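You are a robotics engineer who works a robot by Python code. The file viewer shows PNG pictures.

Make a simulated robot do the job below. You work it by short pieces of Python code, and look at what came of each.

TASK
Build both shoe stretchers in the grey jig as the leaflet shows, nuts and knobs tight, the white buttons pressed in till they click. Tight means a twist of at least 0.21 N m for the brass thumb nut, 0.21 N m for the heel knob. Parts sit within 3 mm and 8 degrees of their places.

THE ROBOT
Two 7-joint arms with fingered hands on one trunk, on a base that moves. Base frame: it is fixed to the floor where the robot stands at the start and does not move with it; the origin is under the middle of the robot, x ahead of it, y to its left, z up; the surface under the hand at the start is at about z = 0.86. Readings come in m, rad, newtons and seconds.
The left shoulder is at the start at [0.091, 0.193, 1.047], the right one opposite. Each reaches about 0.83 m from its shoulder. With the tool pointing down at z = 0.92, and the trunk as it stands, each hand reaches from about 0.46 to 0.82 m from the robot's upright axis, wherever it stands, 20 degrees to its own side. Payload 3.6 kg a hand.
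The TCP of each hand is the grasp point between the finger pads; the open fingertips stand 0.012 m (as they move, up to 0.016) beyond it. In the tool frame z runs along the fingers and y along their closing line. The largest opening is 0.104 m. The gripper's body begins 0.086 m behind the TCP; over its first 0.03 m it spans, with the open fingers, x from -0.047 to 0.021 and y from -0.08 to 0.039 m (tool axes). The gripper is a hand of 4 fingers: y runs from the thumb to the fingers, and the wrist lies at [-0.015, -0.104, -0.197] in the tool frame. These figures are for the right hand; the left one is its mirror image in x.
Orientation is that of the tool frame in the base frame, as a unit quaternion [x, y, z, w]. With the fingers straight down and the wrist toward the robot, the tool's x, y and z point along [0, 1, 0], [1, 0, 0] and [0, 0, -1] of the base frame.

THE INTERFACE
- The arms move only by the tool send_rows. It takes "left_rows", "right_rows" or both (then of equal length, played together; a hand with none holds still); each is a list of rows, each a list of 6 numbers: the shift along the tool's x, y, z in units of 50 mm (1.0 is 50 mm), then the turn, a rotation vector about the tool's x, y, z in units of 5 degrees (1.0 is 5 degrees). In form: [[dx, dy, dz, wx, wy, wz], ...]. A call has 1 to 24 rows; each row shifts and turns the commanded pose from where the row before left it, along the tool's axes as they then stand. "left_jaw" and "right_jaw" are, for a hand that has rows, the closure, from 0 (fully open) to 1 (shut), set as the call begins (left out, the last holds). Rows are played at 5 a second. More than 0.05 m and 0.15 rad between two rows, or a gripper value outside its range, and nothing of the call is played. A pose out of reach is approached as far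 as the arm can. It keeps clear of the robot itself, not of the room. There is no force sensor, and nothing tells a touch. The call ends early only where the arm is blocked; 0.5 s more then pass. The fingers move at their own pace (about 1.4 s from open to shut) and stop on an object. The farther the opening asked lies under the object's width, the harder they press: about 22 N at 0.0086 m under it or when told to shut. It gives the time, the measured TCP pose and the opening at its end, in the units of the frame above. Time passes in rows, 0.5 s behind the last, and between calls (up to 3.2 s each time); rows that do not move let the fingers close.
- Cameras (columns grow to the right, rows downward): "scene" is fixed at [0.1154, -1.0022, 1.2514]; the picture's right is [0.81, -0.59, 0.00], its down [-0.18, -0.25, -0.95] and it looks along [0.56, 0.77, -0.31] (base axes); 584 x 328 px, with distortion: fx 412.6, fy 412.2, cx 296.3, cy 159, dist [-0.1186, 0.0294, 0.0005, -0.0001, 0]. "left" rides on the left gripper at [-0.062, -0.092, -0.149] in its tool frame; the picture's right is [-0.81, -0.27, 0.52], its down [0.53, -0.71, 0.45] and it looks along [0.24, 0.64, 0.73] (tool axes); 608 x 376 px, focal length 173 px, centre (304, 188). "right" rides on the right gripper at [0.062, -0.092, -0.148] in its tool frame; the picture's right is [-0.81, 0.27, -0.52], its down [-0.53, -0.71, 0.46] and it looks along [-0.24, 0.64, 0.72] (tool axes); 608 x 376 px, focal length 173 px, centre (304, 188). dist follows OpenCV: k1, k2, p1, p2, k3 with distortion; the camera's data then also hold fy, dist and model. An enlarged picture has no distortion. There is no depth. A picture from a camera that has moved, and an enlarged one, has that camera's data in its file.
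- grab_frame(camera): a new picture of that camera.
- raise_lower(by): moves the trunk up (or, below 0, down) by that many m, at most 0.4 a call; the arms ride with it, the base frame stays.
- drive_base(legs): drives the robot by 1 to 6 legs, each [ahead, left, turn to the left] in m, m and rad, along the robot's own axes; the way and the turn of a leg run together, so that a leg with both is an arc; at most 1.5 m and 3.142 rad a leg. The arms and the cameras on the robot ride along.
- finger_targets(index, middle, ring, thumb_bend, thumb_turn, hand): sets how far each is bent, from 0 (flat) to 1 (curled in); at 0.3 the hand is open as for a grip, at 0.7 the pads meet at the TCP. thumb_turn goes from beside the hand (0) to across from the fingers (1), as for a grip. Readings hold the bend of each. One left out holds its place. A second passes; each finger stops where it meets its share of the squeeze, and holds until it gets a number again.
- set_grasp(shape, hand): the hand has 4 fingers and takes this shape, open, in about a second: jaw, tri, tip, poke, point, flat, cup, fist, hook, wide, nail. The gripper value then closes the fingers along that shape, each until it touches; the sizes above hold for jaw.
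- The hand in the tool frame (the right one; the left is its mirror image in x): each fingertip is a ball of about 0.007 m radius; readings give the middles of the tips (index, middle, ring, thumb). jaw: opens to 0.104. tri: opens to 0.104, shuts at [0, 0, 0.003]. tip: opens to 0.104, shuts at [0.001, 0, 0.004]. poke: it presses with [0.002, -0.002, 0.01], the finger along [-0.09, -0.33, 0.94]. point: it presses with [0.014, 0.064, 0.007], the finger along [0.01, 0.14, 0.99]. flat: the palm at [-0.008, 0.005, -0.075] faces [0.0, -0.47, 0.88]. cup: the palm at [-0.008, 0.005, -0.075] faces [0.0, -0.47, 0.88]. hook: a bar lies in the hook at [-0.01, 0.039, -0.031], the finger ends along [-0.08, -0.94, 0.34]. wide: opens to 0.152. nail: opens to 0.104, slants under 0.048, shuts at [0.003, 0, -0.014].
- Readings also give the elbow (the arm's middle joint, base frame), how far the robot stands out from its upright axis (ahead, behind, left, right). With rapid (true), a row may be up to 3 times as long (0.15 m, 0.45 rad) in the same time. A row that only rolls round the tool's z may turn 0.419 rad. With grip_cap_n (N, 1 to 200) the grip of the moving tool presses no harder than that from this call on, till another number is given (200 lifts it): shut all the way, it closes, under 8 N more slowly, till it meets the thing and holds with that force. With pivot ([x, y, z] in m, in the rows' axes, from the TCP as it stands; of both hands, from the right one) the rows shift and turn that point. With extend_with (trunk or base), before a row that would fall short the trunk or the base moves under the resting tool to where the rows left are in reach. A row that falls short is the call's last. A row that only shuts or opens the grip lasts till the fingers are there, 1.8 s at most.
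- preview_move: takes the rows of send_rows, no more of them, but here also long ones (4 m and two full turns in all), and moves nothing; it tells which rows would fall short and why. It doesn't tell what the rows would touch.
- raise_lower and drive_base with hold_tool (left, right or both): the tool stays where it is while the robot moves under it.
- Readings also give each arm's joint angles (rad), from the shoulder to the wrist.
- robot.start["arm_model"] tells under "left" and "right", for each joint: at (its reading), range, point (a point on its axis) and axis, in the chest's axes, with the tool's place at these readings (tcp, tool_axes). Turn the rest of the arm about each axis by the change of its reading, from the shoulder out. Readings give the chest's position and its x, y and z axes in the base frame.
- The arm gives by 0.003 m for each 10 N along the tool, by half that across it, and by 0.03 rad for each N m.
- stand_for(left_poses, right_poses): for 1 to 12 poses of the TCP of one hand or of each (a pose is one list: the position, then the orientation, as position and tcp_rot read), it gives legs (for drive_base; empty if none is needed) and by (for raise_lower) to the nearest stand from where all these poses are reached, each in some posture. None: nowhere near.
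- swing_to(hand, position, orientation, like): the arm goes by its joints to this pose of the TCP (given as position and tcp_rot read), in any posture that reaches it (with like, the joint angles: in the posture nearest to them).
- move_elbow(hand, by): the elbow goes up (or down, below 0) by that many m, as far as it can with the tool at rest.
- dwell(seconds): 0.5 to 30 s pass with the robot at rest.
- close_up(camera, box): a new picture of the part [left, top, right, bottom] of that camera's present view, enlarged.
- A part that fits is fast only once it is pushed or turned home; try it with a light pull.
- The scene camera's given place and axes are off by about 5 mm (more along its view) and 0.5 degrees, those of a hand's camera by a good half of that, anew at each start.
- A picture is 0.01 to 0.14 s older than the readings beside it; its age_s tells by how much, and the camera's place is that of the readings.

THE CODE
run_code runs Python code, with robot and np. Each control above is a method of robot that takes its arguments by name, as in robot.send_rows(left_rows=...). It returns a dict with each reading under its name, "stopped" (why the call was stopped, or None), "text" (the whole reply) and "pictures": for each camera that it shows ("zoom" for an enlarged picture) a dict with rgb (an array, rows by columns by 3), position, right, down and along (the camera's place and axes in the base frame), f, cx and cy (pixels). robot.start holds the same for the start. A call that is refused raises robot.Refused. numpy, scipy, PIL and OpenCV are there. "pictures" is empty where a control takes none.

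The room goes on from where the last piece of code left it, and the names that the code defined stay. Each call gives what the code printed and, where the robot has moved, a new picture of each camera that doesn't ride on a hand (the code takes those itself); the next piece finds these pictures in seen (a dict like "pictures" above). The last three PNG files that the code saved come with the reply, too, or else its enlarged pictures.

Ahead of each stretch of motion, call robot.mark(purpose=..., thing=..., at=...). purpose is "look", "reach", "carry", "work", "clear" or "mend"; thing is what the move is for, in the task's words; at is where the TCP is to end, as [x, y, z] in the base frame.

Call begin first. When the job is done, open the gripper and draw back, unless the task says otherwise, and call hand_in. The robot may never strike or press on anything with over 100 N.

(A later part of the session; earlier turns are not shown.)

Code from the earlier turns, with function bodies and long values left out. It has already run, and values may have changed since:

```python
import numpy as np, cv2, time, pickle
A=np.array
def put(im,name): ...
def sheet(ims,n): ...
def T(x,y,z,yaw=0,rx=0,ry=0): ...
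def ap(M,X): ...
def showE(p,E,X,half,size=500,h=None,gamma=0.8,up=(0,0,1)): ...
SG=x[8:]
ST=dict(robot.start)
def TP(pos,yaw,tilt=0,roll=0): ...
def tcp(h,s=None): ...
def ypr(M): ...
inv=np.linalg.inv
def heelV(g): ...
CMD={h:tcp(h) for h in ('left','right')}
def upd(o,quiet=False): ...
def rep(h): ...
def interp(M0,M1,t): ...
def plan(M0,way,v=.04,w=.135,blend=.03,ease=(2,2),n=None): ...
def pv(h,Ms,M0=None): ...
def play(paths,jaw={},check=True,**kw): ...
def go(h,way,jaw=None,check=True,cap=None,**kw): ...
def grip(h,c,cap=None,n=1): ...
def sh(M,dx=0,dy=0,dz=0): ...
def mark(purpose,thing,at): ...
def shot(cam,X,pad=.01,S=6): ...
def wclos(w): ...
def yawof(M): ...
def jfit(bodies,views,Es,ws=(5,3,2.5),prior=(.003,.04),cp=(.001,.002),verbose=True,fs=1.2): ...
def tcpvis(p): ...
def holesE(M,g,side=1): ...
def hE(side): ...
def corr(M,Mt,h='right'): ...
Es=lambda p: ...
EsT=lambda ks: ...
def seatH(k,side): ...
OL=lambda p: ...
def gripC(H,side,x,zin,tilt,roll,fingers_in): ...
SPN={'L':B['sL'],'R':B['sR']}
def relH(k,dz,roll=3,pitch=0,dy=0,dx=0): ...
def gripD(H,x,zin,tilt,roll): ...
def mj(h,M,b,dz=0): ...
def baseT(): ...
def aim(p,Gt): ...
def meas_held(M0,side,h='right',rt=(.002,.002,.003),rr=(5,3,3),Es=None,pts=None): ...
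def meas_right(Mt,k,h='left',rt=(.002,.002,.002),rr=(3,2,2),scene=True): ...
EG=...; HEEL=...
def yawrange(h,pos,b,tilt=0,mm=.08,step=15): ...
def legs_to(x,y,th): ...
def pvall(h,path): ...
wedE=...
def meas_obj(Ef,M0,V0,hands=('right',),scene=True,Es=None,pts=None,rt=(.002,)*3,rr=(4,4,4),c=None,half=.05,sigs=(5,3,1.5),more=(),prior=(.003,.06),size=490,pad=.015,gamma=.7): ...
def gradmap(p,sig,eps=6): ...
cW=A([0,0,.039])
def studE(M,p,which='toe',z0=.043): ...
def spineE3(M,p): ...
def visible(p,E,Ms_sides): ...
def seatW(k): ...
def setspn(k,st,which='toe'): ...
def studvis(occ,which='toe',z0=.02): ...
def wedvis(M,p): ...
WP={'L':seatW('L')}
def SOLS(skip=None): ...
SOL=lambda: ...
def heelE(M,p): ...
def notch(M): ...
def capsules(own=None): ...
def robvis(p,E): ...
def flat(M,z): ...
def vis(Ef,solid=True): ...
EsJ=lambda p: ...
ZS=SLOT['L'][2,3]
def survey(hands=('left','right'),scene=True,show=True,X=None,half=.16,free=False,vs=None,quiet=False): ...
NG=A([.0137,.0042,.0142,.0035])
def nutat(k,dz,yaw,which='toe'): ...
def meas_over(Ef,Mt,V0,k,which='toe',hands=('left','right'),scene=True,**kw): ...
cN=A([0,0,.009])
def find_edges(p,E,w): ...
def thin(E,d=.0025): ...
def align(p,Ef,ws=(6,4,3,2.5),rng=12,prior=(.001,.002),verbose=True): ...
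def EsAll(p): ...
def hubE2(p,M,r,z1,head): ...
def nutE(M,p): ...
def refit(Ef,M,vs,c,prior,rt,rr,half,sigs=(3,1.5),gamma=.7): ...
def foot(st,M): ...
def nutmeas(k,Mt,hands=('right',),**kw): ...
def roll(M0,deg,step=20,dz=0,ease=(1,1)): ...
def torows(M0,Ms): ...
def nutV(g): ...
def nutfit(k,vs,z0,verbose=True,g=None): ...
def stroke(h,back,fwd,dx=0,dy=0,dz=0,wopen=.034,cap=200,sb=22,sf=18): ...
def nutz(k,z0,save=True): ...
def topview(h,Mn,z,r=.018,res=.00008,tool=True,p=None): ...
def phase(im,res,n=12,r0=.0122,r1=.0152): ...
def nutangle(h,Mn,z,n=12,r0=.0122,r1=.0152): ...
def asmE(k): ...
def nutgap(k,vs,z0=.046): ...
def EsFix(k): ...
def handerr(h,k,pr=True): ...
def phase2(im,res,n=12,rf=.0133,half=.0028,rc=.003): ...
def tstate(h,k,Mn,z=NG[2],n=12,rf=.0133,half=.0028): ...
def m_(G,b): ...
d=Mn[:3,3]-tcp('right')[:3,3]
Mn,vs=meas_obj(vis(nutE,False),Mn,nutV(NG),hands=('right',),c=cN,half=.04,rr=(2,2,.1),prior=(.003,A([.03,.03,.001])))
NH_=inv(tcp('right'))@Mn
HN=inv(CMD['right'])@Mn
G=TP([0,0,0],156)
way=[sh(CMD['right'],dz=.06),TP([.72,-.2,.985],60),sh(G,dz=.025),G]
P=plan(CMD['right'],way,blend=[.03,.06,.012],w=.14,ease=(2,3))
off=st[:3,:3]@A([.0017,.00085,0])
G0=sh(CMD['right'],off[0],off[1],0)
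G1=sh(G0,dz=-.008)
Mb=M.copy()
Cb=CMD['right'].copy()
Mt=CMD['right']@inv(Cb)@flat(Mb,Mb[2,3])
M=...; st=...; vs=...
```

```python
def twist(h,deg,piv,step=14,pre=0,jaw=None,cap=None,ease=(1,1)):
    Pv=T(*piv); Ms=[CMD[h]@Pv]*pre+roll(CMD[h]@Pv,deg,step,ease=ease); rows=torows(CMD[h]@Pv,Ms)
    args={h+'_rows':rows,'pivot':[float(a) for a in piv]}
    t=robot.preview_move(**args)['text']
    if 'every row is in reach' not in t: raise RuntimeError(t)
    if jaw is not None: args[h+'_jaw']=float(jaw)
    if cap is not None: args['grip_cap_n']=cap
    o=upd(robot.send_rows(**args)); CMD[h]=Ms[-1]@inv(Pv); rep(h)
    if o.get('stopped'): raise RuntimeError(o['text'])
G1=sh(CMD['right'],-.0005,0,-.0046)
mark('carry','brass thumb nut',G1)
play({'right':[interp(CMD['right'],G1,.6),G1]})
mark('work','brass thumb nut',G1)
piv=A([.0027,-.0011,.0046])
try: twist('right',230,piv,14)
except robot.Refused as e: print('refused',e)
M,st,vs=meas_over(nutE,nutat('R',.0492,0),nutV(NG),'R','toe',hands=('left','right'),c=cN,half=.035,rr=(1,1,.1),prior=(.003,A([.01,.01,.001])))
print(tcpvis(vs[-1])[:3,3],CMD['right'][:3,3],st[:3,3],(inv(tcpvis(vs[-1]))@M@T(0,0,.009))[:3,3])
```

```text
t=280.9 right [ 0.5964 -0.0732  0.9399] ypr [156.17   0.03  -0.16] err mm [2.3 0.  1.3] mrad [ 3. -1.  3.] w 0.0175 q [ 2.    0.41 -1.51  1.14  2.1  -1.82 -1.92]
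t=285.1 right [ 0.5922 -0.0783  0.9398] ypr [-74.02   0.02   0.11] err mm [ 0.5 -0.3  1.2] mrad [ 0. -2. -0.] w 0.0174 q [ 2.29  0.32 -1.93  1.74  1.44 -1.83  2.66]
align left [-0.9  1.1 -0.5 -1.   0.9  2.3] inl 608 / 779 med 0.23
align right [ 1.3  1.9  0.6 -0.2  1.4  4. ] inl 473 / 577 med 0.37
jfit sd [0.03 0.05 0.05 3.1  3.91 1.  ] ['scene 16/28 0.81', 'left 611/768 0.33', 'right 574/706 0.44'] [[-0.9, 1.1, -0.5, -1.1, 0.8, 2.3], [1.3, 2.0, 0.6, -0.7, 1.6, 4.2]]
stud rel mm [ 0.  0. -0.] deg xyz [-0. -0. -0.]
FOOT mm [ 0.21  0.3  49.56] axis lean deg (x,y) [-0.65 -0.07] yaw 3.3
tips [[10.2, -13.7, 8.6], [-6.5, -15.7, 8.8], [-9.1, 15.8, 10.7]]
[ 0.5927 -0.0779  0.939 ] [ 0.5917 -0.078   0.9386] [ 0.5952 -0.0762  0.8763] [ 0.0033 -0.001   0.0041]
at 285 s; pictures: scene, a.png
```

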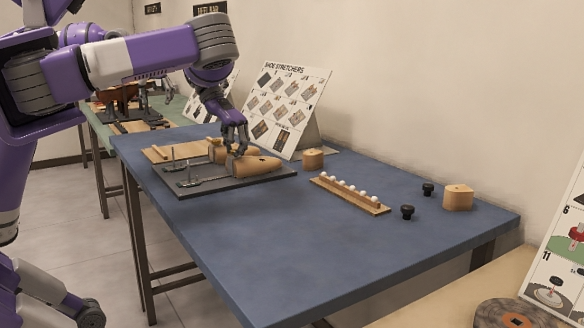

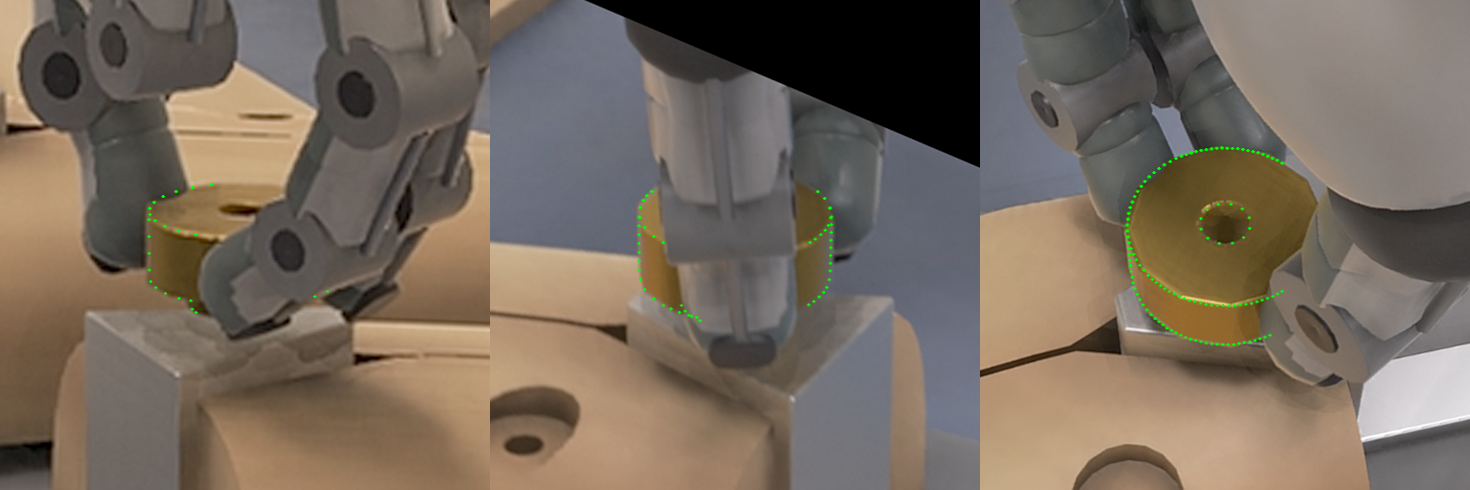

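```python
def gap(k,z0):
    p=shot('scene',ap(nutat(k,z0,0),nutV(NG)),.035)
    Ms=jfit([(vis(nutE),nutat(k,z0,0),cN,(A([.001,.001,.003]),A([.0005,.0005,.001]))),(lambda M_,p:visible(p,vis(wedE)(M_,p),[(nutat(k,z0,0),nutV(NG))]),WP[k],cW,(A([.001,.001,.0002]),A([.001,.001,.03])))],[p],None,ws=(4,3,2.5),verbose=False)
    d=(inv(Ms[1])@Ms[0])[:3,3]; print('  nut in wedge frame',(d*1000).round(2)); return d[2],showE(p,vis(nutE)(Ms[0],p),ap(Ms[0],cN),.03,400)
mark('work','brass thumb nut',[.5952,-.0762,.937])
c=CMD['right'][:3,3]; z=.0493; ims=[]
stroke('right',232,0,dx=.5940-c[0],dy=-.0762-c[1],wopen=.038)
for i in range(4):
    z,im=gap('R',z); ims.append(im)
    if i==0: e,p=handerr('right','R'); print(tcpvis(p)[:3,3])
    G=CMD['right']; play({'right':[G,G]+roll(G,232,step=18)},{'right':1.0},grip_cap_n=12); z-=.00064
    print((A(ST['right_fingertips'])[[0,1,3]]*1000).round(1).tolist())
    if abs(ST['right_fingertips'][3][0])>.004 or ST['right_width']<.015: print('odd'); break
    stroke('right',232,0,dz=-.0005)
z,im=gap('R',z); ims.append(im)
put(sheet(ims,3),'a.png')
```

```text
t=288.6 right [ 0.5954 -0.0748  0.9395] ypr [158.08   0.73  -0.35] err mm [1.4 1.4 0.9] mrad [10.  9.  1.] w 0.0389 q [ 2.09  0.4  -1.7   1.12  2.23 -1.77 -2.01]
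  nut in wedge frame [-0.1   0.01 49.09]
  seen-cmd [1.9 1.1 0.6 9.5 9.3 3.7]
[ 0.5959 -0.0751  0.9393]
t=292.9 right [ 0.5965 -0.076   0.9378] ypr [-73.9    0.11  -0.02] err mm [ 2.5  0.2 -0.8] mrad [-2. -0.  2.] w 0.02 q [ 2.37  0.29 -2.    1.74  1.5  -1.77  2.66]
[[9.3, 14.0, 3.2], [-9.1, 17.8, 3.0], [0.1, -18.9, 1.4]]
t=297.3 right [ 0.5944 -0.0759  0.9387] ypr [158.08   0.19  -0.13] err mm [0.4 0.3 0.6] mrad [3. 2. 1.] w 0.0343 q [ 2.1   0.4  -1.71  1.13  2.23 -1.75 -2.01]
  nut in wedge frame [-0.19  0.02 48.44]
t=301.4 right [ 0.5961 -0.075   0.9377] ypr [-74.02  -0.     0.  ] err mm [ 2.1  1.2 -0.4] mrad [ 0.  0. -0.] w 0.0186 q [ 2.34  0.29 -1.99  1.73  1.48 -1.78  2.66]
[[9.2, 14.7, 3.7], [-8.9, 16.0, 4.9], [0.7, -19.2, 2.9]]
t=305.9 right [ 0.5954 -0.0755  0.9377] ypr [158.24   0.44  -0.16] err mm [1.4 0.7 0.1] mrad [6. 6. 4.] w 0.0352 q [ 2.08  0.4  -1.7   1.12  2.22 -1.76 -2.02]
  nut in wedge frame [-0.18  0.09 47.82]
t=310.1 right [ 0.5953 -0.0748  0.9384] ypr [-74.26  -0.26  -0.2 ] err mm [1.3 1.4 0.8] mrad [ 3.  5. -5.] w 0.0186 q [ 2.35  0.29 -1.99  1.73  1.5  -1.77  2.66]
[[8.9, 15.9, 4.4], [-9.1, 17.1, 4.5], [0.2, -17.5, 3.2]]
t=314.8 right [ 0.5952 -0.0751  0.9383] ypr [158.24   0.16   0.03] err mm [1.2 1.1 1.2] mrad [1. 3. 4.] w 0.032 q [ 2.1   0.4  -1.72  1.13  2.24 -1.75 -2.02]
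  nut in wedge frame [-0.01  0.46 47.04]
t=319.0 right [ 0.5954 -0.0748  0.9382] ypr [-74.13  -0.24  -0.08] err mm [1.4 1.4 1.1] mrad [ 4.  3. -2.] w 0.0184 q [ 2.33  0.29 -1.98  1.73  1.48 -1.78  2.66]
[[9.6, 14.8, 3.6], [-8.6, 16.7, 4.0], [-0.6, -17.0, 3.7]]
t=323.2 right [ 0.5954 -0.0746  0.9382] ypr [158.08   0.41  -0.42] err mm [1.4 1.6 1.6] mrad [9. 4. 1.] w 0.0339 q [ 2.08  0.4  -1.69  1.13  2.22 -1.76 -2.02]
  nut in wedge frame [-0.33  0.   46.57]
at 323 s; pictures: scene, a.png
```

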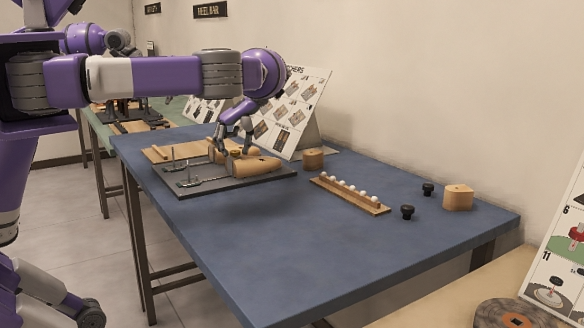

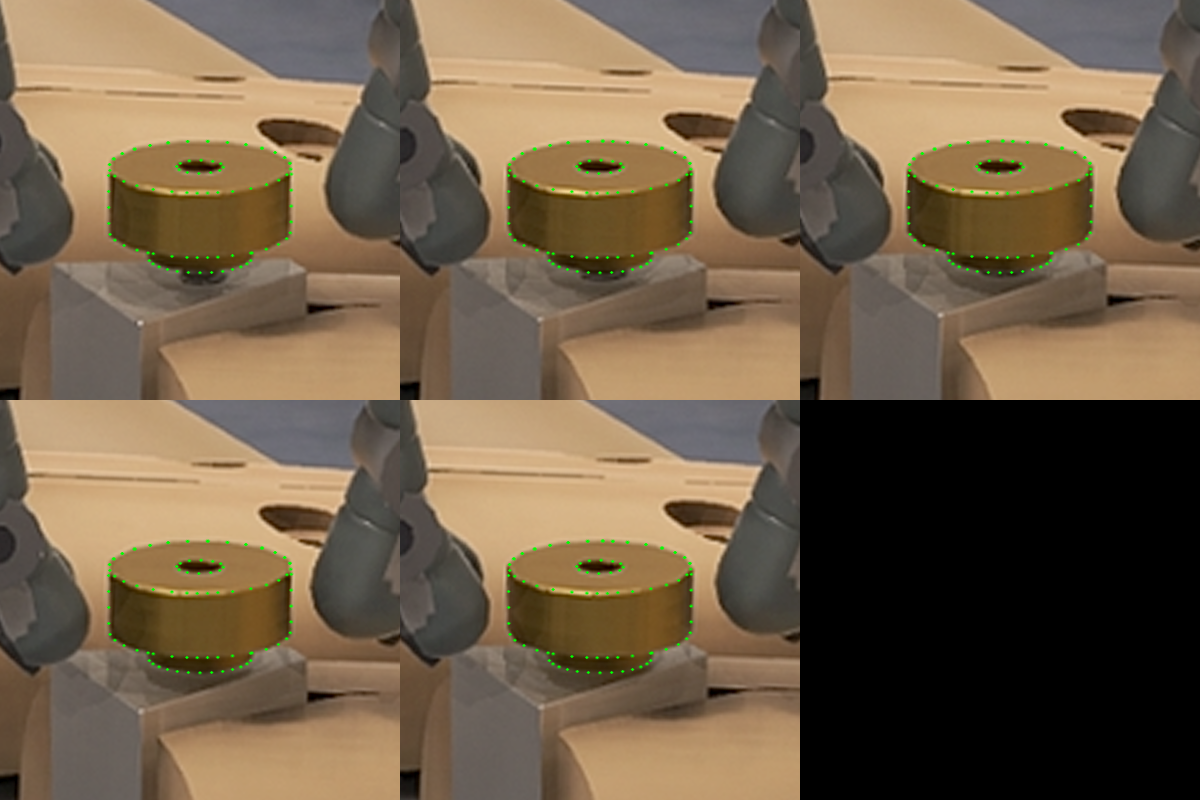

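```python
M=nutat('R',.0462,0)
im,w0,e0=tstate('right','R',M); ims=[im]
mark('work','brass thumb nut',CMD['right'])
G=sh(CMD['right'],dz=-.0008); play({'right':[G,G]+roll(G,160,step=18)},{'right':1.0},grip_cap_n=12)
im,w1,e1=tstate('right','R',M); ims.append(im); a1=(w1-ypr(CMD['right'])[0])%30
for i in range(2):
    play({'right':roll(CMD['right'],36,step=13)}); im,w1,e1=tstate('right','R',M); ims.append(im); a=(w1-ypr(CMD['right'])[0])%30
    if abs((a-a1+15)%30-15)>3.5 or abs(ST['right_fingertips'][3][0])>.002: break
put(sheet(ims,4),'a.png')
```

```text
yaw 158.0 in hand 5.5 (s 8.5) world 13.5 centre [ 1.  -1.4] err [2.  1.1 0.6 8.5 5.5 0.2] tips [[8.0, 23.9, 4.5], [-9.6, 24.8, 4.0], [0.1, -24.9, 2.9]]
t=326.6 right [ 0.5956 -0.075   0.9364] ypr [-2.27 -0.17  0.16] err mm [1.6 1.2 0.6] mrad [ 3.  3. -5.] w 0.0184 q [ 2.27  0.72 -1.88  2.15  0.94 -1.31  1.61]
  yaw -2.0 in hand 9.7 (s 4.0) world 7.7 centre [-0.1 -0.5] err [ 0.7  0.7  0.4 -0.9  4.3 -2.1] tips [[9.4, 16.1, 4.4], [-8.8, 15.1, 3.8], [0.2, -18.3, 2.9]]
t=327.8 right [ 0.596  -0.0749  0.9363] ypr [-38.05  -0.36   0.3 ] err mm [2.  1.3 0.5] mrad [ 8.  2. -1.] w 0.0185 q [ 2.21  0.51 -1.82  2.01  1.07 -1.71  2.16]
  yaw -38.0 in hand 9.1 (s 3.9) world 1.1 centre [-0.1 -0.1] err [ 1.2  1.  -0.1  5.   3.5  1.2] tips [[7.5, 16.2, 4.1], [-8.8, 15.1, 3.8], [0.2, -18.3, 2.9]]
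t=329.1 right [ 0.596  -0.0753  0.9361] ypr [-73.79  -0.24  -0.08] err mm [2.  0.9 0.3] mrad [4. 3. 4.] w 0.0184 q [ 2.34  0.29 -1.99  1.73  1.48 -1.77  2.66]
  yaw -74.0 in hand 9.0 (s 4.3) world 25.0 centre [ 0.1 -0.1] err [ 1.5  0.6 -0.2  4.5  3.3  2.9] tips [[9.1, 16.1, 3.8], [-8.8, 15.1, 3.8], [0.2, -18.3, 2.9]]
at 329 s; pictures: scene, a.png
```

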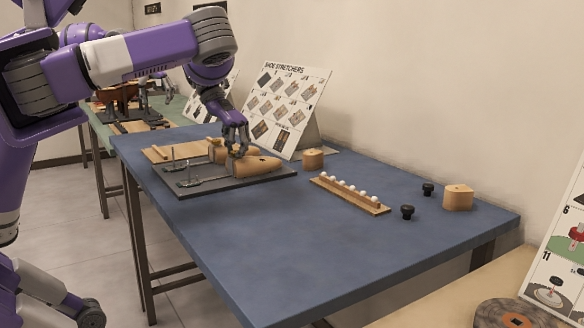

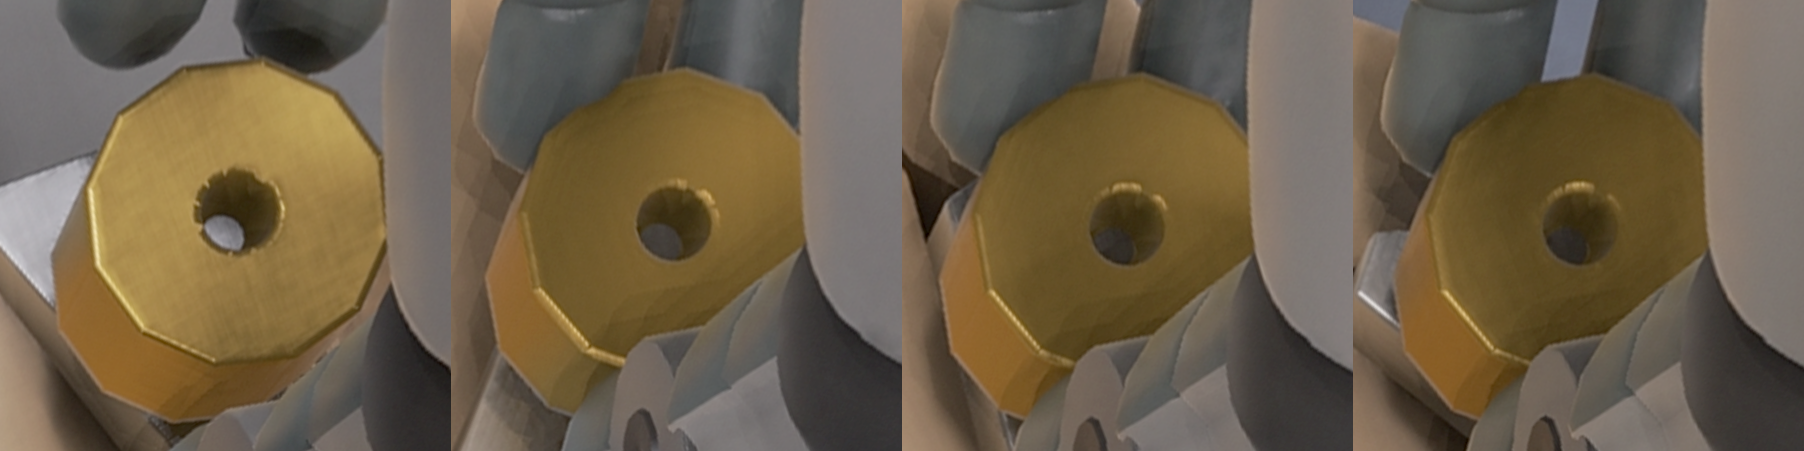

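```python
mark('work','brass thumb nut',CMD['right'])
stroke('right',214,0,dx=-.0003,dy=-.0004,dz=-.0004)
z,im=gap('R',.0459); M=nutat('R',.0458,0)
im,w0,e0=tstate('right','R',M); ims=[im]; a0=(w0-ypr(CMD['right'])[0])%30
G=CMD['right']; play({'right':[G,G,G]+roll(G,20,step=10,ease=(0,0))},{'right':1.0},grip_cap_n=200)
for i in range(6):
    im,w1,e1=tstate('right','R',M); ims.append(im); a=(w1-ypr(CMD['right'])[0])%30
    if abs((a-a0+15)%30-15)>(6 if i==0 else 3.5) or abs(ST['right_fingertips'][3][0])>.0022 or i==5: break
    a0=a; play({'right':roll(CMD['right'],26,step=13,ease=(0,0))})
put(sheet(ims,4),'a.png')
```

```text
t=333.2 right [ 0.5954 -0.0754  0.936 ] ypr [139.8    0.51   0.01] err mm [1.7 1.2 0.6] mrad [ 6.  7. -4.] w 0.0338 q [ 2.06  0.51 -1.66  1.24  2.24 -1.59 -1.74]
  nut in wedge frame [-0.47 -0.23 45.91]
  yaw 140.0 in hand 5.5 (s 7.2) world 25.5 centre [ 1.  -0.7] err [1.9 0.9 0.1 4.3 5.2 0.3] tips [[8.8, 23.9, 4.5], [-9.1, 24.2, 3.8], [0.6, -25.3, 3.3]]
t=335.1 right [ 0.5959 -0.0757  0.9352] ypr [120.27  -0.05   0.25] err mm [ 2.2  0.9 -0.2] mrad [-3.  3.  5.] w 0.0184 q [ 2.08  0.64 -1.67  1.4   2.24 -1.35 -1.44]
  yaw 120.0 in hand 5.5 (s 4.8) world 5.5 centre [ 0.1 -1.2] err [ 1.3  0.2 -0.1 -2.5  1.3  3.8] tips [[9.0, 15.1, 4.0], [-8.8, 15.1, 3.9], [-0.4, -18.4, 2.9]]
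t=336.0 right [ 0.5959 -0.0758  0.9352] ypr [94.01  0.23 -0.01] err mm [ 2.2  0.8 -0.2] mrad [4. 0. 0.] w 0.0174 q [ 2.14  0.79 -1.74  1.64  2.14 -1.02 -0.98]
  yaw 94.0 in hand 6.2 (s 4.6) world 10.2 centre [ 0.1 -1. ] err [ 1.2 -0.1 -0.2  2.1 -2.1  1. ] tips [[10.1, 14.7, 4.3], [-10.3, 16.5, 3.7], [-0.2, -17.8, 3.0]]
t=337.0 right [ 0.5957 -0.0756  0.9351] ypr [68.32  0.23  0.04] err mm [ 2.   1.  -0.3] mrad [ 4. -1.  6.] w 0.0169 q [ 2.25  0.87 -1.89  1.87  1.83 -0.73 -0.33]
  yaw 68.0 in hand 6.9 (s 3.6) world 14.9 centre [-1.  -1.2] err [ 0.7  0.2 -0.1  2.9 -3.9  3.7] tips [[10.1, 14.7, 4.3], [-10.3, 16.5, 3.7], [-1.4, -16.9, 3.4]]
t=337.9 right [ 0.5954 -0.0752  0.9351] ypr [41.99  0.1   0.05] err mm [ 1.7  1.4 -0.3] mrad [ 2. -1. -0.] w 0.0161 q [ 2.35  0.87 -2.    2.05  1.27 -0.72  0.6 ]
  yaw 42.0 in hand 10.2 (s 4.0) world 22.2 centre [-1.  -0.7] err [ 0.4  0.6 -0.5 -0.8 -1.8  0.5] tips [[10.1, 14.7, 4.3], [-10.3, 16.5, 3.7], [-2.3, -17.2, 3.0]]
at 338 s; pictures: scene, a.png
```

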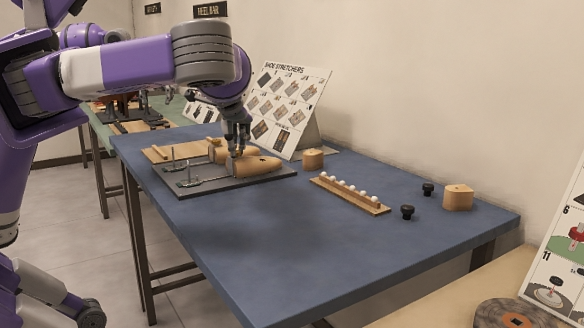

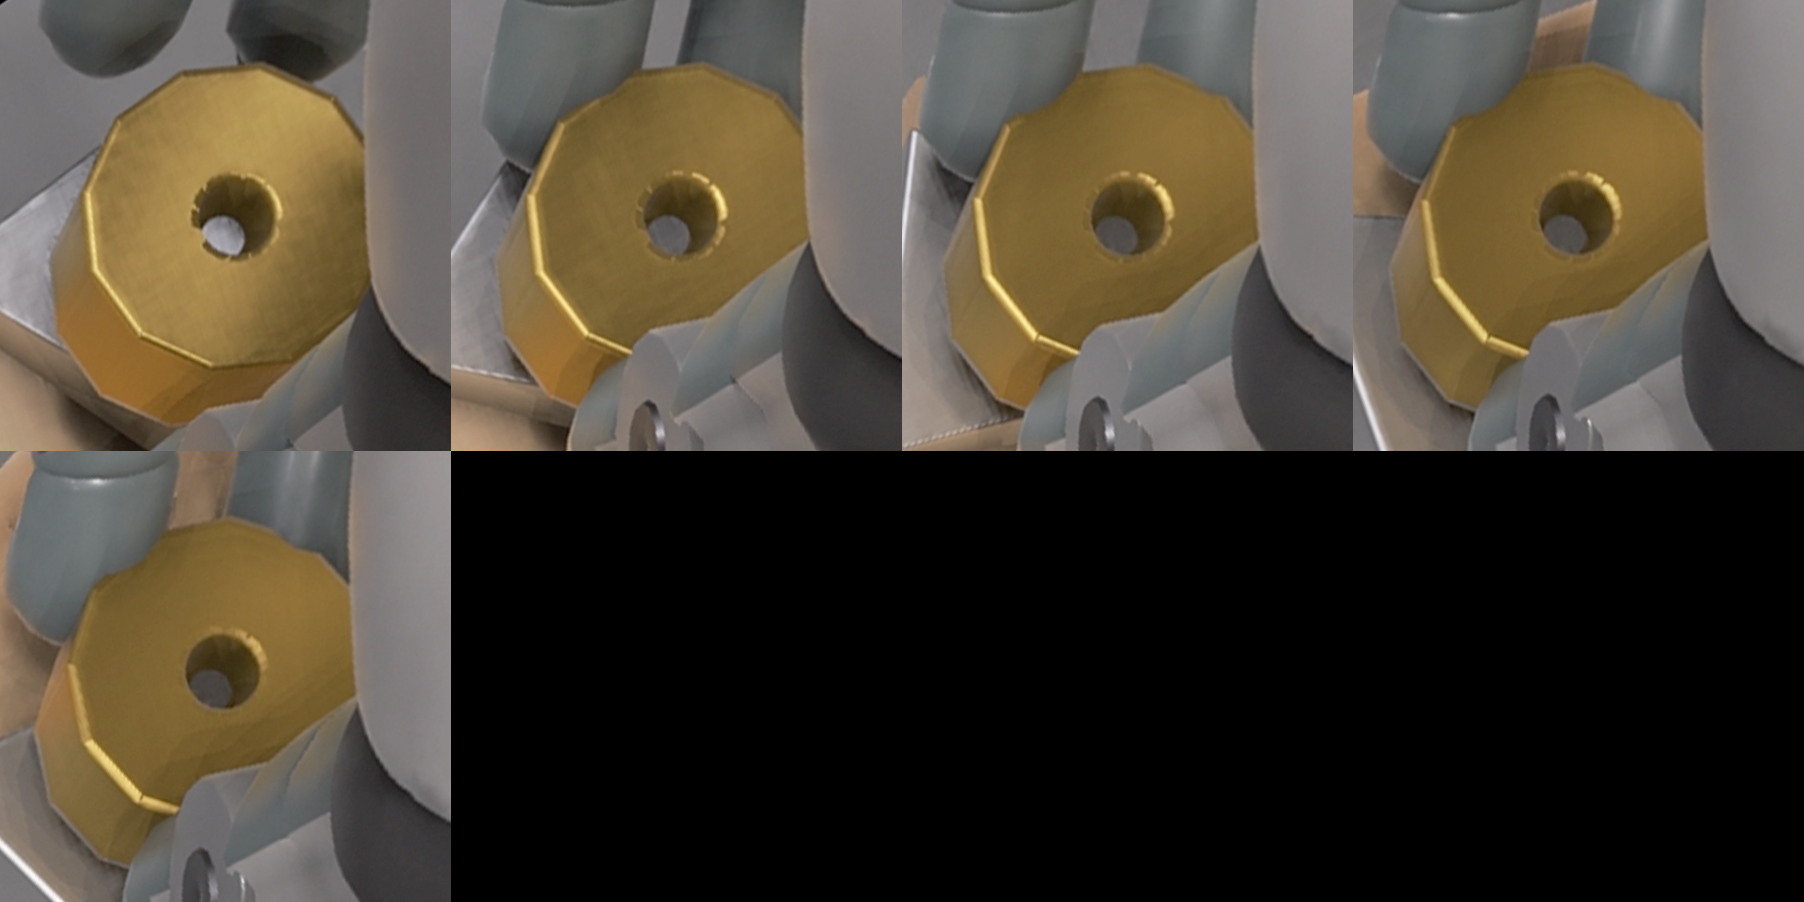

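```python
ims=[ims[-1]]; a0=a
for i in range(4):
    play({'right':roll(CMD['right'],15,step=8,ease=(0,0))})
    im,w1,e1=tstate('right','R',M); ims.append(im); a=(w1-ypr(CMD['right'])[0])%30
    if abs((a-a0+15)%30-15)>5 or not -.0045<ST['right_fingertips'][3][0]<.001 or e1[5]>8: break
    a0=a
put(sheet(ims,4),'a.png')
```

```text
t=338.8 right [ 0.5949 -0.0746  0.9357] ypr [27.17 -0.1  -0.06] err mm [1.2 2.  0.3] mrad [-2.  1.  3.] w 0.0166 q [ 2.34  0.84 -1.98  2.11  1.05 -0.88  1.02]
  yaw 27.0 in hand 9.8 (s 3.1) world 6.8 centre [ 0.1 -0.8] err [ 0.9  0.9 -0.3 -1.2 -0.4  5.5] tips [[9.1, 14.9, 4.1], [-9.2, 15.9, 4.3], [-1.3, -16.5, 3.0]]
t=339.5 right [ 0.5948 -0.075   0.9362] ypr [12.34 -0.05  0.25] err mm [1.1 1.6 0.8] mrad [4. 2. 6.] w 0.0166 q [ 2.31  0.79 -1.94  2.15  0.94 -1.09  1.36]
  yaw 12.0 in hand 14.1 (s 3.2) world 26.1 centre [ 1.3 -1. ] err [ 0.9  0.7  0.2  1.4 -0.1  8.3] tips [[9.1, 14.9, 4.1], [-9.2, 15.9, 4.3], [-2.8, -16.4, 3.7]]
at 340 s; pictures: scene, a.png
```

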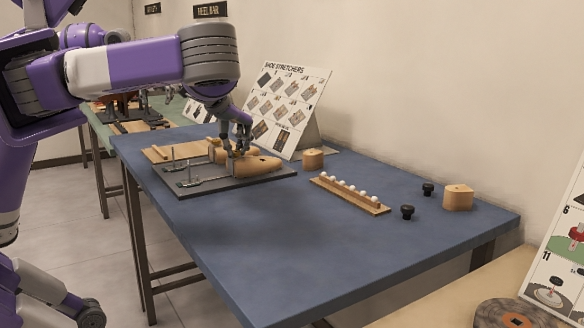

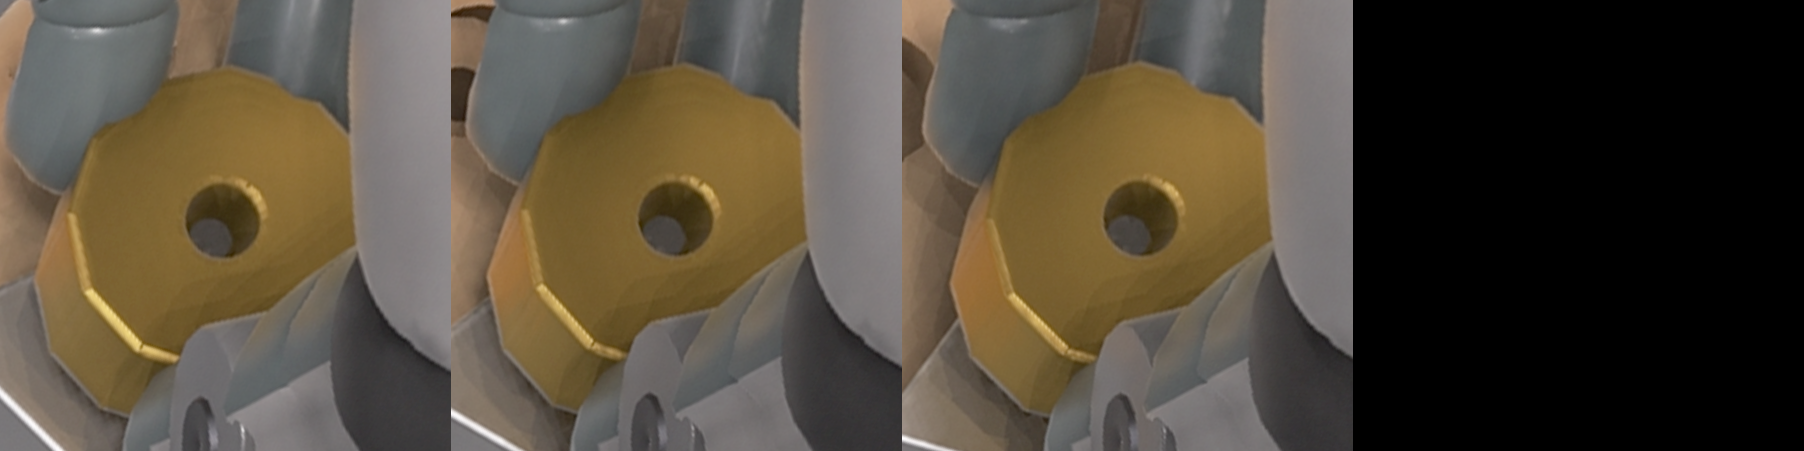

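```python
ims=[ims[-1]]; a0=a
for i in range(3):
    play({'right':roll(CMD['right'],8,step=4,ease=(0,0))})
    im,w1,e1=tstate('right','R',M); ims.append(im); a=(w1-ypr(CMD['right'])[0])%30
    if abs((a-a0+15)%30-15)>6.5 or not -.0052<ST['right_fingertips'][3][0]<-.001 or e1[5]>14: break
    a0=a
put(sheet(ims,4),'a.png')
```

```text
t=340.4 right [ 0.595  -0.0768  0.9367] ypr [4.3  0.01 0.16] err mm [ 1.3 -0.2  1.3] mrad [3. 0. 5.] w 0.0162 q [ 2.3   0.75 -1.94  2.15  0.92 -1.19  1.52]
  yaw 4.0 in hand 15.0 (s 2.8) world 19.0 centre [ 2.  -1.6] err [ 1.   0.1  0.7 -2.5  0.9  4.9] tips [[9.1, 14.9, 4.1], [-9.2, 15.9, 4.3], [-2.8, -16.4, 3.7]]
t=341.2 right [ 0.5963 -0.0749  0.9359] ypr [-3.65  0.32  0.17] err mm [2.6 1.7 0.5] mrad [ 3. -6.  6.] w 0.0163 q [ 2.28  0.7  -1.92  2.15  0.92 -1.3   1.66]
  yaw -4.0 in hand 17.6 (s 3.4) world 13.6 centre [ 0.4 -1.4] err [ 1.4  1.7  0.1  0.7 -4.  13.4] tips [[7.9, 14.7, 3.6], [-9.2, 15.9, 4.3], [-2.8, -16.4, 3.7]]
t=341.8 right [ 0.5943 -0.0763  0.9356] ypr [-11.45   0.06   0.25] err mm [0.6 0.3 0.2] mrad [ 4. -2. 10.] w 0.0173 q [ 2.28  0.65 -1.93  2.13  0.94 -1.39  1.8 ]
  yaw -12.0 in hand 24.6 (s 4.5) world 12.6 centre [-0.7 -0.8] err [ 1.1  0.5 -0.4 -0.1 -2.2 20. ] tips [[8.1, 15.9, 3.7], [-8.9, 15.3, 2.8], [-2.8, -16.4, 3.7]]
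at 342 s; pictures: scene, a.png
```

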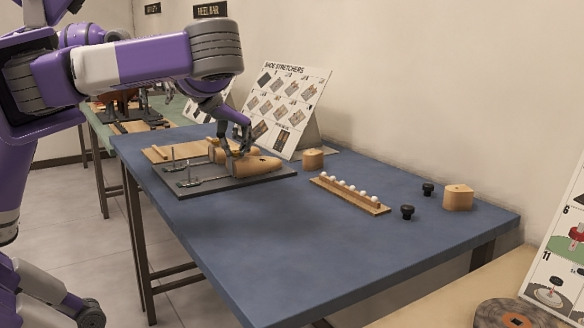

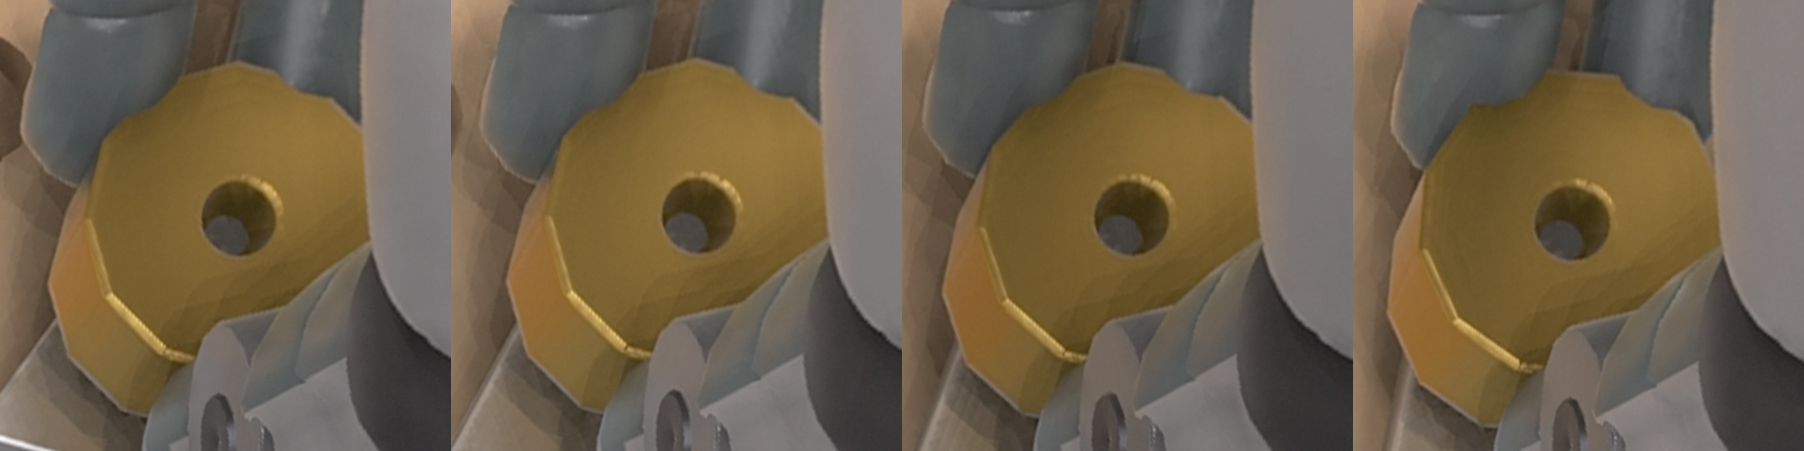

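```python
mark('clear','brass thumb nut',CMD['right'])
grip('right',wclos(.044))
im,w2,e2=tstate('right','R',M); ims.append(im)
put(sheet(ims[-2:],2),'b.png')
vs=survey(free=True)
nutgap('R',vs,.0458); nutgap('L',vs,.0458);
```

```text
t=343.2 right [ 0.5941 -0.0766  0.9356] ypr [-11.77  -0.02   0.16] err mm [0.4 0.  0.2] mrad [ 3. -0.  4.] w 0.0438 q [ 2.28  0.65 -1.92  2.13  0.95 -1.4   1.8 ]
  yaw -12.0 in hand 25.8 (s 8.0) world 13.8 centre [-0.7 -0.5] err [ 0.7  0.2 -0.4  0.7  0.9  3.5] tips [[8.7, 28.9, 3.7], [-8.7, 28.6, 3.3], [-0.2, -30.3, 2.2]]
align left [-0.3  1.4 -0.3 -1.4  1.7  1.1] inl 726 / 939 med 0.25
align right [-0.7  0.6 -0.2  0.5 -0.4  0.3] inl 647 / 841 med 0.29
jfit sd [0.04 0.07 0.06 1.23 0.63 0.79] ['scene 468/616 0.40', 'left 763/966 0.30', 'right 981/1171 0.19'] [[-0.4, 0.9, -1.0, -1.3, 0.2, 0.8], [-0.7, 0.4, -0.4, 1.6, -0.5, -0.1]]
spineL [0.3, -0.3, -0.2] [-0.1, 0.1, -0.5]
spineR [-0.0, -0.3, -0.3] [0.2, 0.1, -0.2]
LA [-0.1, 0.2, 0.6] [0.1, -0.1, -0.4]
RB [-0.1, -0.5, 0.7] [-0.3, -0.2, -0.0]
RC [0.6, 0.3, 1.1] [0.3, -0.4, 0.1]
LD [1.2, 0.2, 0.6] [0.2, -0.2, 0.4]
wedgeL [0.2, 0.8, 0.3] [0.2, -0.3, -0.7]
wedgeR [0.4, -0.1, 0.6] [-0.4, -0.2, -0.2]
jfit sd [0.03 0.03 0.03 0.49 0.49 1.  ] ['scene 128/149 0.36', 'left 795/1024 0.33', 'right 793/971 0.23'] [[-0.4, 0.9, -1.0, -1.3, 0.2, 0.7], [-0.7, 0.4, -0.4, 1.6, -0.5, -0.2]]
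nut in wedge frame [-0.29  0.05 45.53]
jfit sd [0.03 0.02 0.03 0.49 0.49 1.  ] ['scene 46/58 0.52', 'left 810/1039 0.35', 'right 1054/1220 0.23'] [[-0.3, 0.9, -0.9, -1.3, 0.4, 0.7], [-0.7, 0.4, -0.4, 1.6, -0.6, -0.2]]
nut in wedge frame [-0.05 -0.59 45.81]
at 343 s; pictures: scene, b.png, a.png
```

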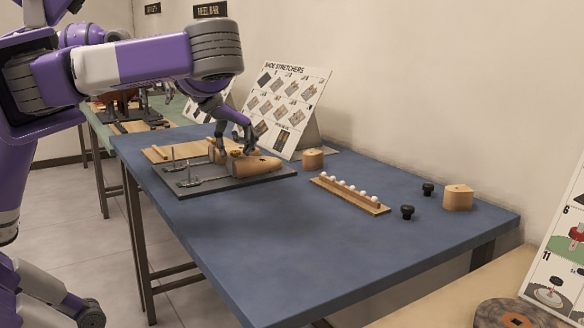

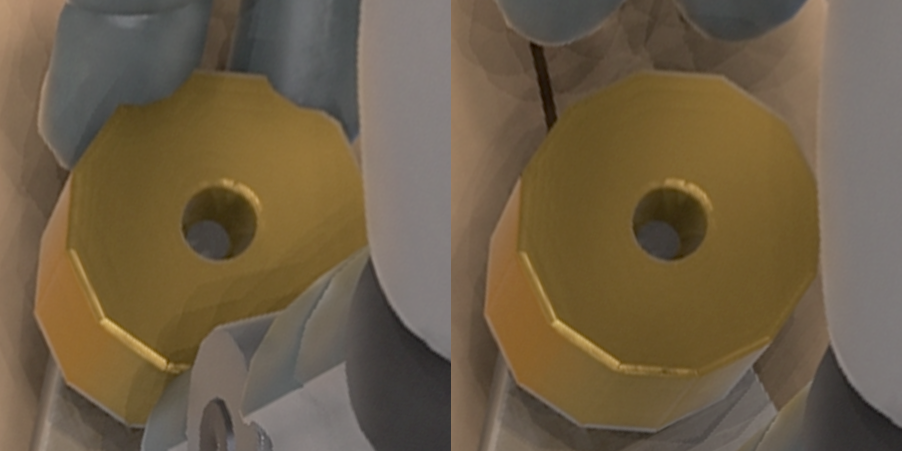

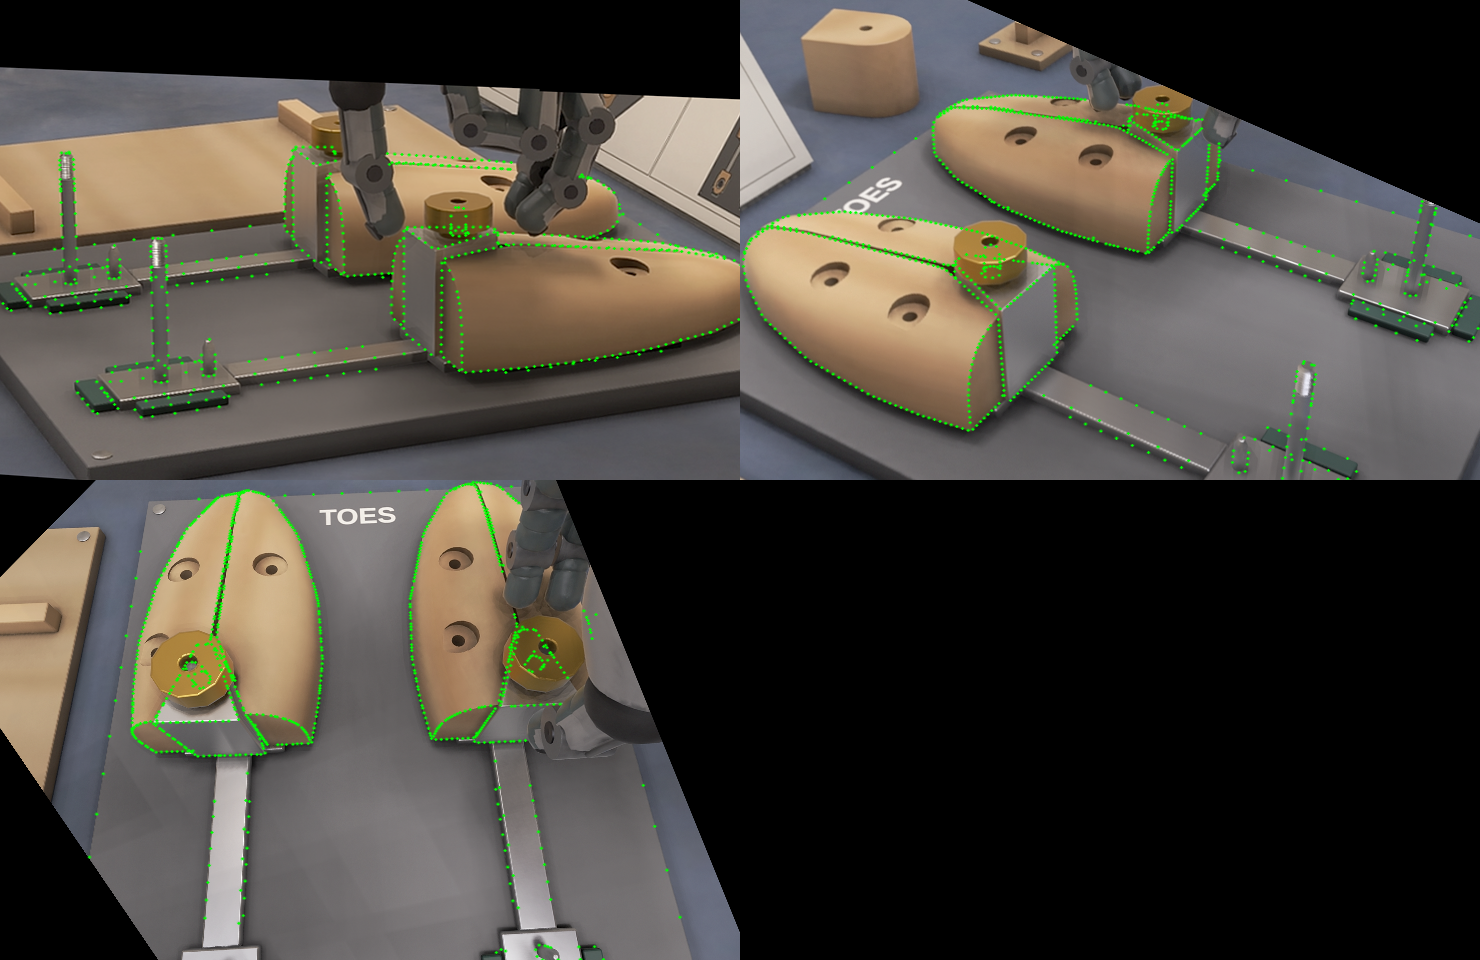

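```python
b=(.09,.017,0)
def heelseat(k): return flat(SPN[k],ZS)@T(SG[5],0,0)
print(heelseat('L')[:3,3],yawof(heelseat('L')),heelseat('R')[:3,3],yawof(heelseat('R')),ZS)
def heelG(M,mode,z=.036):
    x,dy={'len':(.002,0),'side':(.012,90)}[mode]
    return TP(ap(M,[x,0,z]),yawof(M)+dy)
for mode in ('len','side'):
    print(mode,mj('right',heelG(HEEL[0],mode),b),[[mj('right',sh(heelG(heelseat(k),mode),dz=dz),b) for dz in (0,.065)] for k in 'LR'])
    G=heelG(HEEL[0],mode); Gs=heelG(heelseat('L'),mode)
    print(pv('right',[sh(CMD['right'],dz=.04),sh(G,dz=.06),G,sh(G,dz=.12),TP([.62,.03,1.0],ypr(Gs)[0]),sh(Gs,dz=.07),Gs])[:400])
print(EG); print(heelV(EG).shape if callable(heelV) else None)
```

```text
[0.4753 0.0648 0.8766] -3.7790002212906835 [ 0.4674 -0.0675  0.8766] -3.5000402487769677 0.8766319987666412
len 0.81 j2 [['0.28 j4', '0.27 j4'], ['-', '-']]
every row is in reach
side - [['0.47 j4', '0.46 j4'], ['0.34 j4', '0.32 j4']]
right hand would fall short: row 2, 3, 4, 5 (row 2: the arm is stretched; short by 0.052 m and 0.454 rad; another posture of the arm reaches the last pose; with extend_with the robot looks for a place from which the rows are in reach)
[ 0.0309  0.0217  0.0219 -0.0034 -0.027   0.047   0.0036]
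(30, 3)
at 343 s; pictures: scene
```

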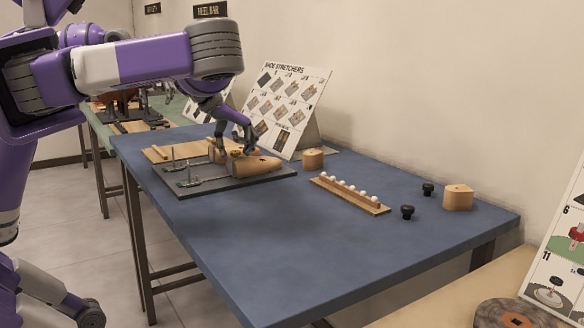

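```python
G=heelG(HEEL[0],'len'); G=sh(G,-.001,-.001); Gp=sh(G,dz=.028)
way=[sh(CMD['right'],dz=.04),sh(G,dz=.07),Gp]
P=plan(CMD['right'],way,blend=[.02,.03]); print(len(P),pv('right',P))
mark('reach','heel block',G)
play({'right':P},{'right':wclos(.080)})
Mh,vs=meas_obj(vis(heelE,False),HEEL[0],heelV(EG),hands=('right',),half=.06,rr=(.1,.1,3),prior=(A([.003,.003,.0003]),A([.001,.001,.05])))
print(Mh[:3,3],yawof(Mh),HEEL[0][:3,3],yawof(HEEL[0])); print((ap(inv(Mh)@tcp('right'),ST['right_fingertips'])*1000).round(1))
```

```text
10 every row is in reach
t=345.7 right [ 0.8118 -0.1228  0.9257] ypr [14.79 -0.07  0.09] err mm [ 0.4 -0.3  1.4] mrad [1. 2. 0.] w 0.0795 q [ 2.07  0.46 -1.75  1.    1.44 -0.81  0.39]
jfit sd [0.34 0.25 0.13 0.72 0.72 1.31] ['scene 104/120 0.24', 'right 288/302 0.16'] [[-0.6, 0.3, 0.3, 1.1, 0.7, -0.1]]
[ 0.8112 -0.1214  0.8599] 15.009172527826854 [ 0.8104 -0.122   0.8603] 14.785601673748797
[[ 47.6   7.2  61.4]
 [ 47.1 -10.6  62. ]
 [ -6.4 -26.4 120.6]
 [-47.8  -1.6  63. ]]
at 346 s; pictures: scene, a.png
```

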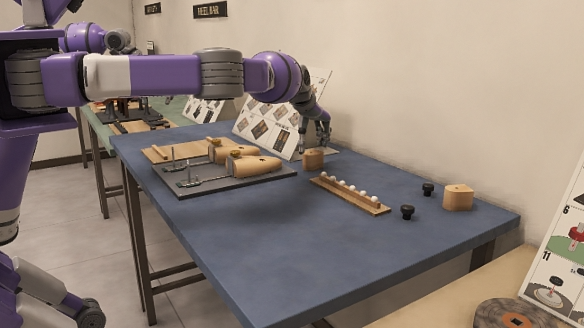

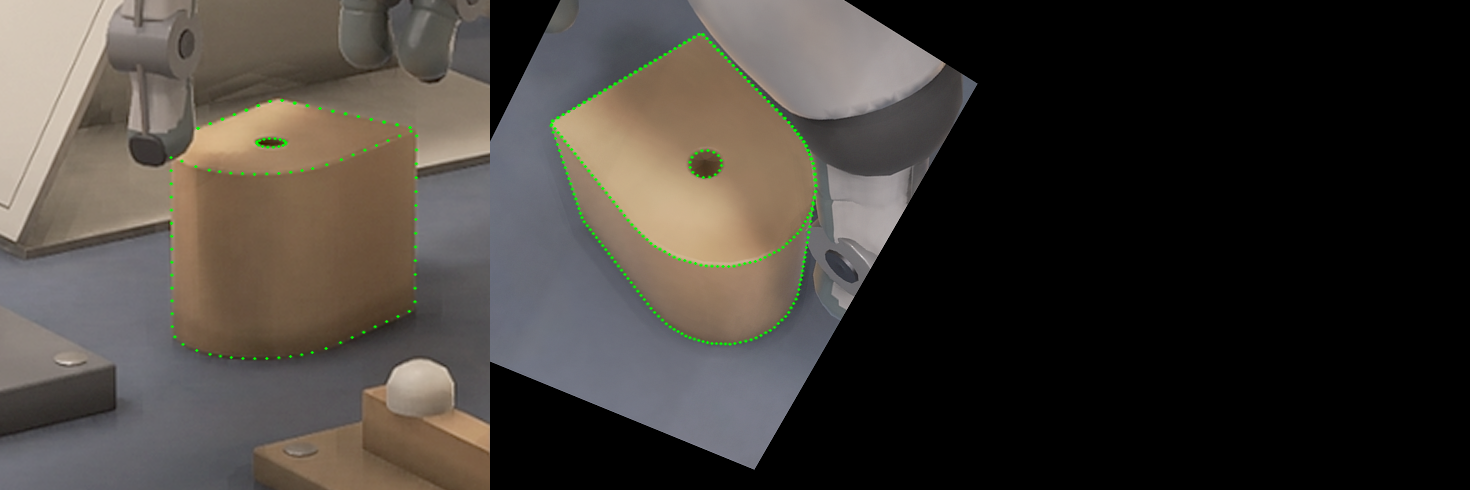

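```python
d=Mh[:3,:3]@A([.002,.0012,0])
G=sh(CMD['right'],d[0],d[1],-.027)
mark('reach','heel block',G)
go('right',[sh(G,dz=.014),G],v=.012,blend=.004,ease=(0,1))
grip('right',1.0,cap=11)
Mh,vs=meas_obj(vis(heelE,False),Mh,heelV(EG),hands=('right',),half=.06,rr=(2,2,3),prior=(.003,.04))
print(Mh[:3,3],yawof(Mh),np.degrees(Mh[:2,2])); print((ap(inv(Mh)@tcp('right'),ST['right_fingertips'])*1000).round(1))
HB=inv(tcp('right'))@Mh; print(HB.round(4))
```

```text
t=346.7 right [ 0.813  -0.1206  0.8984] ypr [14.63 -0.14  0.18] err mm [0.  0.3 1.1] mrad [ 2.  3. -3.] w 0.0795 q [ 2.02  0.44 -1.75  0.98  1.41 -0.77  0.39]
t=348.2 right [ 0.8129 -0.1203  0.8985] ypr [14.63 -0.14  0.18] err mm [-0.1  0.6  1.2] mrad [ 2.  3. -3.] w 0.0547 q [ 2.02  0.44 -1.75  0.98  1.42 -0.77  0.39]
jfit sd [0.38 0.28 0.15 1.08 1.12 1.48] ['scene 95/105 0.21', 'right 201/206 0.13'] [[0.2, 0.3, 1.3, 0.4, -0.6, -0.0]]
[ 0.8112 -0.1216  0.8601] 15.21681646789963 [0.0501 0.1236]
[[ 36.7   9.   34.4]
 [ 35.5  -9.1  33.9]
 [ -5.  -24.8  93.8]
 [-33.8   0.9  35.4]]
[[ 0.0102  0.9999  0.005  -0.0009]
 [ 0.9999 -0.0102 -0.0011 -0.0019]
 [-0.001   0.005  -1.      0.0384]
 [ 0.      0.      0.      1.    ]]
at 348 s; pictures: scene, a.png
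```

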